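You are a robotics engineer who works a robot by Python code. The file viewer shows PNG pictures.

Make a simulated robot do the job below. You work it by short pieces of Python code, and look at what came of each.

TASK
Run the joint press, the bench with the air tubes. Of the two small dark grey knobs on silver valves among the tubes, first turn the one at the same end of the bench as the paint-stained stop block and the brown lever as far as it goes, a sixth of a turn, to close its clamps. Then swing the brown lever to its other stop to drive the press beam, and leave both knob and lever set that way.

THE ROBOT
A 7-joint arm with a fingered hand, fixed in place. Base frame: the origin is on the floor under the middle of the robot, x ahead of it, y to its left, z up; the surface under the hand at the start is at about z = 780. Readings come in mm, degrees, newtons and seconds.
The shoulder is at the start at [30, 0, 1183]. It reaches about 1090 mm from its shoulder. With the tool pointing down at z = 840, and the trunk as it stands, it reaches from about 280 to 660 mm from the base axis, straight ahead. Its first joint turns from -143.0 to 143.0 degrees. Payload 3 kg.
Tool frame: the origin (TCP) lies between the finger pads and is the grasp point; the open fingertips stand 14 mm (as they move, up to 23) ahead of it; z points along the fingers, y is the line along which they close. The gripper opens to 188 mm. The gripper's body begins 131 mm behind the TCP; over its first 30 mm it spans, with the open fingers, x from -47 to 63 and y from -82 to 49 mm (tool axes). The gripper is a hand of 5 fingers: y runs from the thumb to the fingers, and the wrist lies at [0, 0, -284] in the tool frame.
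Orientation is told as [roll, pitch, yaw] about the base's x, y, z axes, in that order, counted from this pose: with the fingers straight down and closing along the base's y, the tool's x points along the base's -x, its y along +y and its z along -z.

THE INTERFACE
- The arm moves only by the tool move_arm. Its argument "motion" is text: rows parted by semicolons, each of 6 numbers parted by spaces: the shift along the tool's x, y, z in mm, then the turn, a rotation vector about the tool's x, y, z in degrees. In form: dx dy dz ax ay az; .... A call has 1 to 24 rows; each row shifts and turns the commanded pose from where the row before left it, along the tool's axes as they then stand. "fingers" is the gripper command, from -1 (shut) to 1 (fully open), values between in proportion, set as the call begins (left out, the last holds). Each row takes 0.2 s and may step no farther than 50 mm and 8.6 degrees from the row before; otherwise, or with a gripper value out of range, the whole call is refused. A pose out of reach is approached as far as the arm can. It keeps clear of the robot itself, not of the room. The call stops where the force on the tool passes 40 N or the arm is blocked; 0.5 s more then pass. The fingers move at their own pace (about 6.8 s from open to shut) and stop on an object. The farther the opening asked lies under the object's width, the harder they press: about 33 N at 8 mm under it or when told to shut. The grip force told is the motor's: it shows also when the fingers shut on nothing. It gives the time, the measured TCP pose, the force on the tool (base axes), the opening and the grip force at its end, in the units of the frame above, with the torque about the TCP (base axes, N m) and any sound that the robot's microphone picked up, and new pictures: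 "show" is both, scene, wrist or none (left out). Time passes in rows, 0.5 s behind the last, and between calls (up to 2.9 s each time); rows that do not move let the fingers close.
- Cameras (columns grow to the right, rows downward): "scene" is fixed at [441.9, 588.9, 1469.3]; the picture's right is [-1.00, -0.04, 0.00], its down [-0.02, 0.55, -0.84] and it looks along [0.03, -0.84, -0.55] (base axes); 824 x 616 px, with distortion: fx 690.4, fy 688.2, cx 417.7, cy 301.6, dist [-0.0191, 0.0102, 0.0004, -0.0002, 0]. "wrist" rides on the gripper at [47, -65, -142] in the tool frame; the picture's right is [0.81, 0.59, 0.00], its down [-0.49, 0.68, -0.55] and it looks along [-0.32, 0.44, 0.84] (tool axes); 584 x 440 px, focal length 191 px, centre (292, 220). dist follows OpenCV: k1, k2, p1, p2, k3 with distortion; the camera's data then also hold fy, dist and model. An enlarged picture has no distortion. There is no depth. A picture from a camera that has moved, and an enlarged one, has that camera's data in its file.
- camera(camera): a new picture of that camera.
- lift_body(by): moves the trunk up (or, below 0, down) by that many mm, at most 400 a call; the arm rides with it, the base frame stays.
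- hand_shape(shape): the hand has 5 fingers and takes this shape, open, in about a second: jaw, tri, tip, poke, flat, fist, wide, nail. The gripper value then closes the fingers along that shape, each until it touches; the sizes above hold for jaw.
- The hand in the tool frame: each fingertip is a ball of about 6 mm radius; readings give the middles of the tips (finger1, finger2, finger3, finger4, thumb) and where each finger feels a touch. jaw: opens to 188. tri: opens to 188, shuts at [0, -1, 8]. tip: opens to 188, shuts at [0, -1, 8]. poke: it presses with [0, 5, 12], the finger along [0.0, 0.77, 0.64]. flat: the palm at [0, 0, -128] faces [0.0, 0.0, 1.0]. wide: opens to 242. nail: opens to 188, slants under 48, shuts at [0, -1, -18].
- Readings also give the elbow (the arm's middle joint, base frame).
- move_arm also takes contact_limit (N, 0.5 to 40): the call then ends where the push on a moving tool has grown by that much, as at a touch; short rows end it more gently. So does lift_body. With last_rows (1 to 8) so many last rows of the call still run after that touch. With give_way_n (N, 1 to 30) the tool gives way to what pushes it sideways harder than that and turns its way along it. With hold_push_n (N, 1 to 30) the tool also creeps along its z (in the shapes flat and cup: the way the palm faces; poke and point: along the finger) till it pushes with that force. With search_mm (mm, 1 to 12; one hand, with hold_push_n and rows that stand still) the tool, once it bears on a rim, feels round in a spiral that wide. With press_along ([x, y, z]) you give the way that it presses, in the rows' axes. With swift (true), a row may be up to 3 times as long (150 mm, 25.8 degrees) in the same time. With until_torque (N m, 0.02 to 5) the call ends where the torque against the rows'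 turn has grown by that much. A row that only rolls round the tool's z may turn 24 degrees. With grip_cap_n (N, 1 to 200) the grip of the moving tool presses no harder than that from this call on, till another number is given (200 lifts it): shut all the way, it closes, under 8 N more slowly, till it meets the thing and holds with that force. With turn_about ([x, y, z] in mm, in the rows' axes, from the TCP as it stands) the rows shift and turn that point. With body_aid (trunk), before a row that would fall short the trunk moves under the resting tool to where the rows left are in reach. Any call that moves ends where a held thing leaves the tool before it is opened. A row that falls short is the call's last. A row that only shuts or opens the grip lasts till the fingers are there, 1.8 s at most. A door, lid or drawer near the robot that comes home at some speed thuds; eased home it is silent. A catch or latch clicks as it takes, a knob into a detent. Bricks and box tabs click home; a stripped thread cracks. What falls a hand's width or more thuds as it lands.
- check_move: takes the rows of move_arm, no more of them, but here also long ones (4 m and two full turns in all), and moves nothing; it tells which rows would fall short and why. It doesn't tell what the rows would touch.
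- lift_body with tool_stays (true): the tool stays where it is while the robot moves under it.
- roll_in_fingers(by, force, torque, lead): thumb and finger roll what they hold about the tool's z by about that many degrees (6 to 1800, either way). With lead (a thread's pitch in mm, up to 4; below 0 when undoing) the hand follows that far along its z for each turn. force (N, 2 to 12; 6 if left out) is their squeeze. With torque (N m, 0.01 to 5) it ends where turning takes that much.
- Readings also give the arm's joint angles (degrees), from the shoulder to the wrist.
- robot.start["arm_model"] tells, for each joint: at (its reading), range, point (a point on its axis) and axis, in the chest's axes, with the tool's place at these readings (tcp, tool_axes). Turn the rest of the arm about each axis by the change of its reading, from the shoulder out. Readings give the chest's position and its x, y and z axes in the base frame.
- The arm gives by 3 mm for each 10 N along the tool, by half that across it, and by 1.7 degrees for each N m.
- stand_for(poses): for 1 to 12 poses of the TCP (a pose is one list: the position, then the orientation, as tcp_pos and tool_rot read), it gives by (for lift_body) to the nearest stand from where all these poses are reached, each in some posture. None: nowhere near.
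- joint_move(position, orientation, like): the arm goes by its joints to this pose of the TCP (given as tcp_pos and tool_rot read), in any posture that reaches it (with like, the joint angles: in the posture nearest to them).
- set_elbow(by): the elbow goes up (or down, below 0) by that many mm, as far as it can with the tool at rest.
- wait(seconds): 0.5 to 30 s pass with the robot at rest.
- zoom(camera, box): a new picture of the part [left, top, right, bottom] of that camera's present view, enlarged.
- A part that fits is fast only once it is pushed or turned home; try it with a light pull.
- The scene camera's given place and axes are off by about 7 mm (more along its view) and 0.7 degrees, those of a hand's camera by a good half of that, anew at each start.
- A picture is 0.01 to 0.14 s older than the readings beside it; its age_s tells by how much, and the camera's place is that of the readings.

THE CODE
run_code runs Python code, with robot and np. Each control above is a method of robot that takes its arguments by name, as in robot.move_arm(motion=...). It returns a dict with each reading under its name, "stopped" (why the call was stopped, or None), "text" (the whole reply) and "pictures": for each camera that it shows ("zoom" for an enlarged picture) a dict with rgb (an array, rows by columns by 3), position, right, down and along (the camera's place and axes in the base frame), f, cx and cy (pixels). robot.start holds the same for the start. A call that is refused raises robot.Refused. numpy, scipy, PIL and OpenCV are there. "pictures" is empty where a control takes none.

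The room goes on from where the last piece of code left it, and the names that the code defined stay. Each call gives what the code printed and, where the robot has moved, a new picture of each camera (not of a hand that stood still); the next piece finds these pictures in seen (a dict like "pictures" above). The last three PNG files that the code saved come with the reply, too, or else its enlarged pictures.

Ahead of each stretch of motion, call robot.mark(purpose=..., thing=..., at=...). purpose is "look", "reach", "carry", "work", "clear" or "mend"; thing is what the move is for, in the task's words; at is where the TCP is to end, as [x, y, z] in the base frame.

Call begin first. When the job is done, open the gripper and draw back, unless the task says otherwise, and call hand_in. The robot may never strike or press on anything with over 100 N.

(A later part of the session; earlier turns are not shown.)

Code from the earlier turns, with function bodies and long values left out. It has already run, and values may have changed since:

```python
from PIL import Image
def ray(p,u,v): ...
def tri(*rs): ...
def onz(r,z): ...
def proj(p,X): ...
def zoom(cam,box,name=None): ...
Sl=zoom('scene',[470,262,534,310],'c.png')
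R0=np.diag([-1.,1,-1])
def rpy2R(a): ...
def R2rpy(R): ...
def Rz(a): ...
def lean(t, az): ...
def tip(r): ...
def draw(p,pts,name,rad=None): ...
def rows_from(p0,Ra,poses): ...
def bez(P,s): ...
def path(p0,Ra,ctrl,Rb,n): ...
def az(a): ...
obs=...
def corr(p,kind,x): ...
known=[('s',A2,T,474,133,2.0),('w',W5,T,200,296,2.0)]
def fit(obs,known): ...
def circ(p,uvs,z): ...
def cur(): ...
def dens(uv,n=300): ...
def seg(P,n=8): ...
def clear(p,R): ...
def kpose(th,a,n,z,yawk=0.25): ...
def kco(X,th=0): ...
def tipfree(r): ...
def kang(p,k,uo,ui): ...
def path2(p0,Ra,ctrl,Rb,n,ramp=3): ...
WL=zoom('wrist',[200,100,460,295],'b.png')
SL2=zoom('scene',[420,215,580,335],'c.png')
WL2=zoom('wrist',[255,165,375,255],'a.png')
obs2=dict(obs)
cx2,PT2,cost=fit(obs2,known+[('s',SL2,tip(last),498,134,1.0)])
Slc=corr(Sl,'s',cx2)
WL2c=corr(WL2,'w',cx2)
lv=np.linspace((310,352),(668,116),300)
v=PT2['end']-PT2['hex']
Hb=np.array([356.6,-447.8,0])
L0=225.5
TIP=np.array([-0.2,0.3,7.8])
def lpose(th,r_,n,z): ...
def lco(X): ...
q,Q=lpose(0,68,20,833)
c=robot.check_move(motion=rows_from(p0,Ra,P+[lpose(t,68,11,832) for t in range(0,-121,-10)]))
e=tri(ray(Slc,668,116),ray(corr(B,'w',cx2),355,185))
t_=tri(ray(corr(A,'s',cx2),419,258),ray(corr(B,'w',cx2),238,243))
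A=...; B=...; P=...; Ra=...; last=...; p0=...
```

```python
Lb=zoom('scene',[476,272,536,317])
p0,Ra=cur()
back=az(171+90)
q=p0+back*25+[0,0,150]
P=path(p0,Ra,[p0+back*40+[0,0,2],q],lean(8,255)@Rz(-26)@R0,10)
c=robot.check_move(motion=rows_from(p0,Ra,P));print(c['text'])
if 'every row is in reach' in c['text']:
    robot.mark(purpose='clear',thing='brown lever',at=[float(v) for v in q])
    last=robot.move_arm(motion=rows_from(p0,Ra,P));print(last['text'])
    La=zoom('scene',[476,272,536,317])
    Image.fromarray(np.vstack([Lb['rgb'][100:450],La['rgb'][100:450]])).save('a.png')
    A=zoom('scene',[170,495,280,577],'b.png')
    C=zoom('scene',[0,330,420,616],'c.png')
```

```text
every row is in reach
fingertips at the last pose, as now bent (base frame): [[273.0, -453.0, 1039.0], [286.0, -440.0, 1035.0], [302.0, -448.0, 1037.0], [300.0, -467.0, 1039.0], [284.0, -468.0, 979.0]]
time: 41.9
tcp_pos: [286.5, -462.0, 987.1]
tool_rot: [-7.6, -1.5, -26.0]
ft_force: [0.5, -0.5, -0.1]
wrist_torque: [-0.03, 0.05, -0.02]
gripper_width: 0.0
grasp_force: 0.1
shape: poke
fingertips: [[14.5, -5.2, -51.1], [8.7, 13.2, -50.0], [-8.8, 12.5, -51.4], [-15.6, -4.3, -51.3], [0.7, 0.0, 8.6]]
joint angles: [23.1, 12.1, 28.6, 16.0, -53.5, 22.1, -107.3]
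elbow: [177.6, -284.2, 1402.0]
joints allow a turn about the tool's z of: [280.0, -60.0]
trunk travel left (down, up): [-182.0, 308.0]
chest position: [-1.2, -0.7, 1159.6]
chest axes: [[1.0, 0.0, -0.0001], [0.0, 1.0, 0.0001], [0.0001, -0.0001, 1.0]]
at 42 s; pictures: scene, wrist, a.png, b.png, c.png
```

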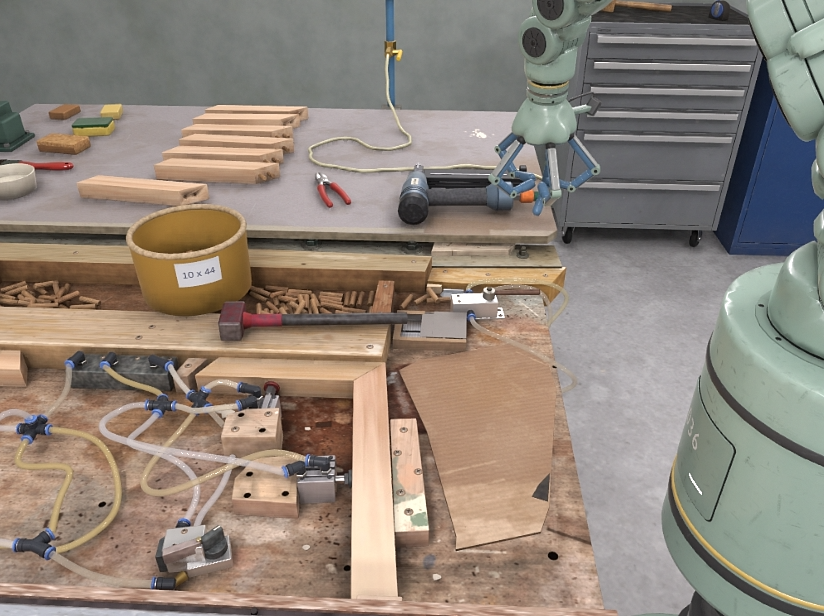

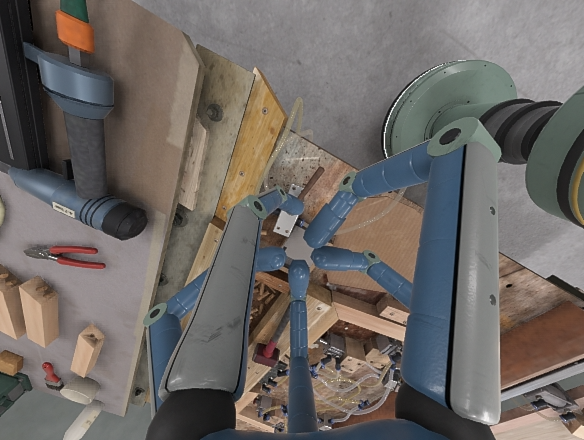

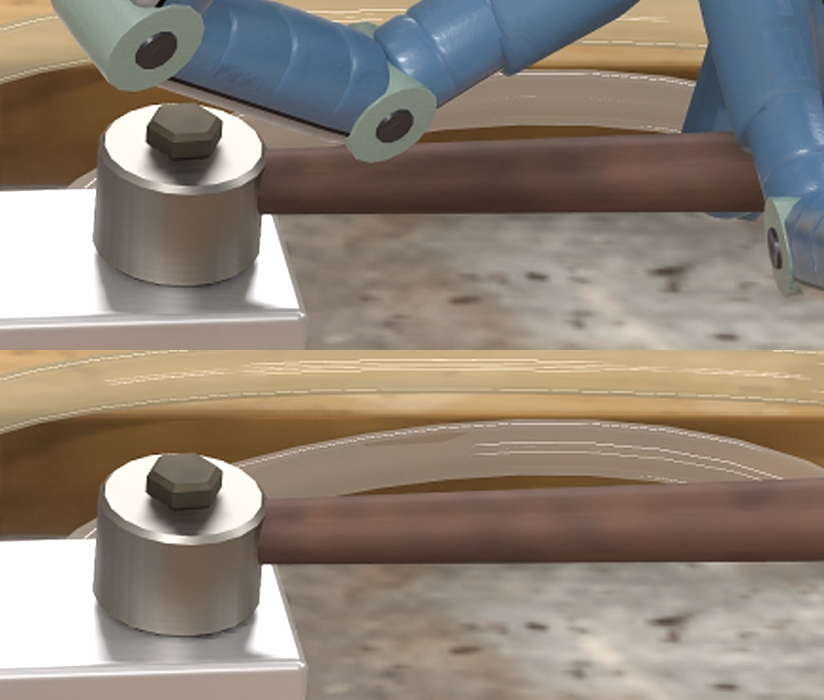

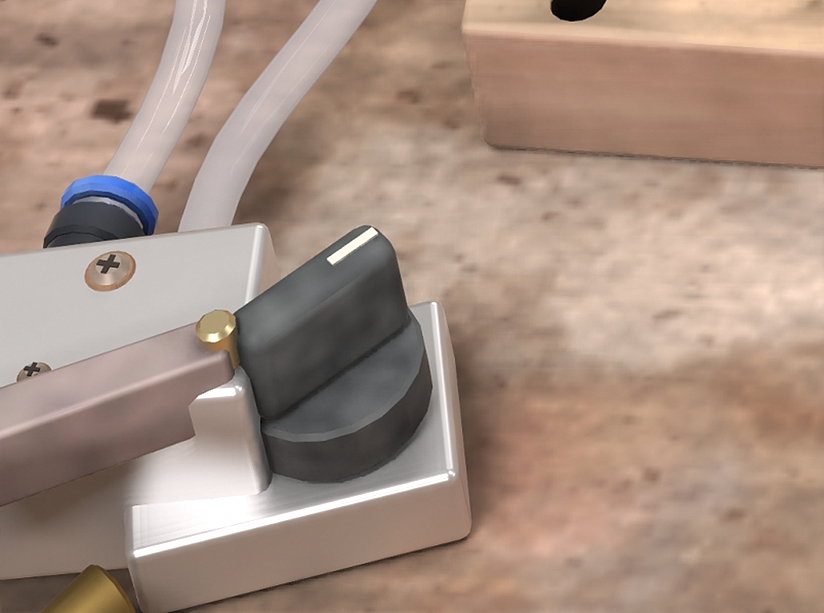

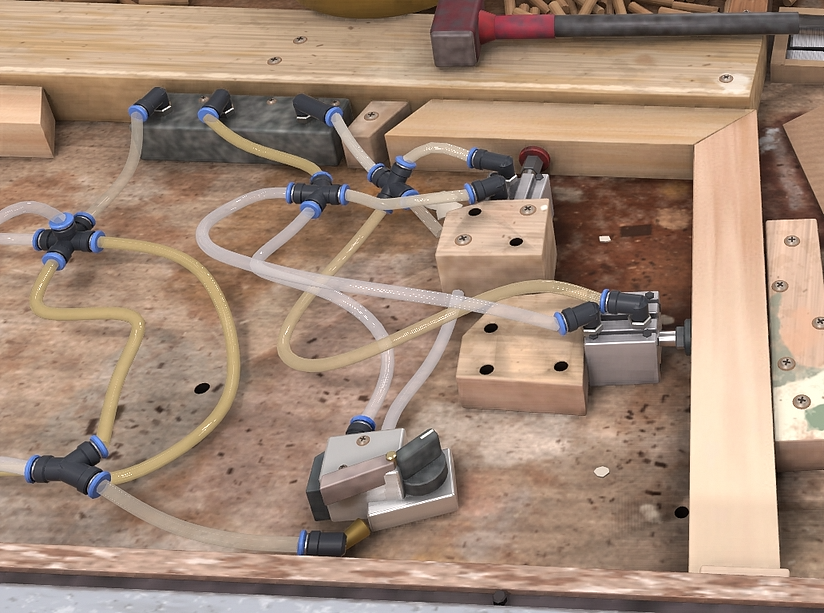

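```python
robot.mark(purpose='clear',thing='brown lever',at=last['tcp_pos'])
last=robot.hand_shape(shape='jaw');print(last['text'])
```

```text
time: 42.8
tcp_pos: [286.3, -462.4, 987.3]
tool_rot: [-7.8, -1.4, -26.1]
ft_force: [0.0, -0.8, 0.1]
wrist_torque: [-0.01, 0.03, -0.01]
gripper_width: 176.4
grasp_force: 0.0
shape: jaw
fingertips: [[93.2, -29.8, 8.2], [56.7, 79.3, 8.2], [-57.8, 79.1, 8.4], [-93.1, -30.2, 7.8], [0.0, -99.2, 8.7]]
joint angles: [23.0, 12.1, 28.6, 15.9, -53.5, 22.1, -107.3]
elbow: [176.8, -284.9, 1403.7]
trunk travel left (down, up): [-182.0, 308.0]
chest position: [-1.3, -0.6, 1159.6]
chest axes: [[1.0, 0.0, 0.0], [0.0, 1.0, 0.0], [0.0, 0.0, 1.0]]
at 43 s; pictures: scene, wrist
```

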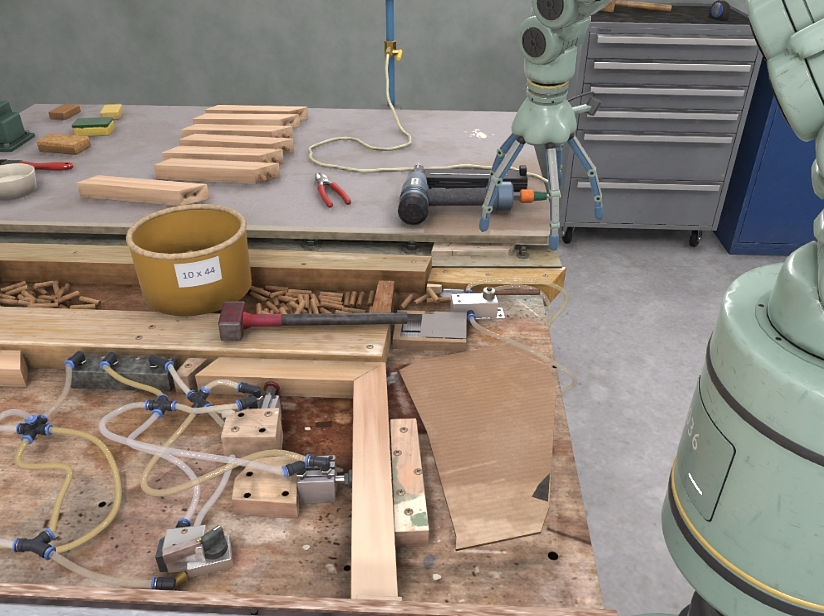

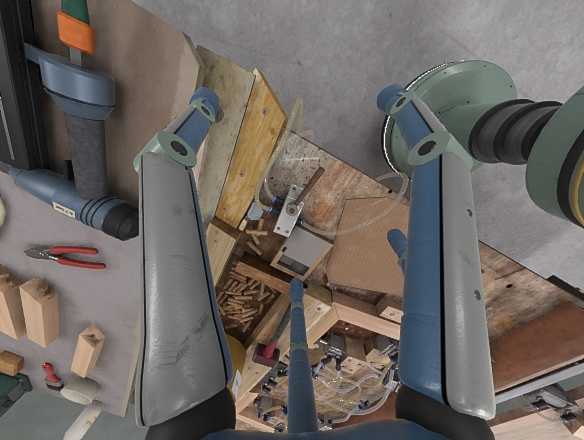

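Request:
hand_in()

```text
Handed in.
```

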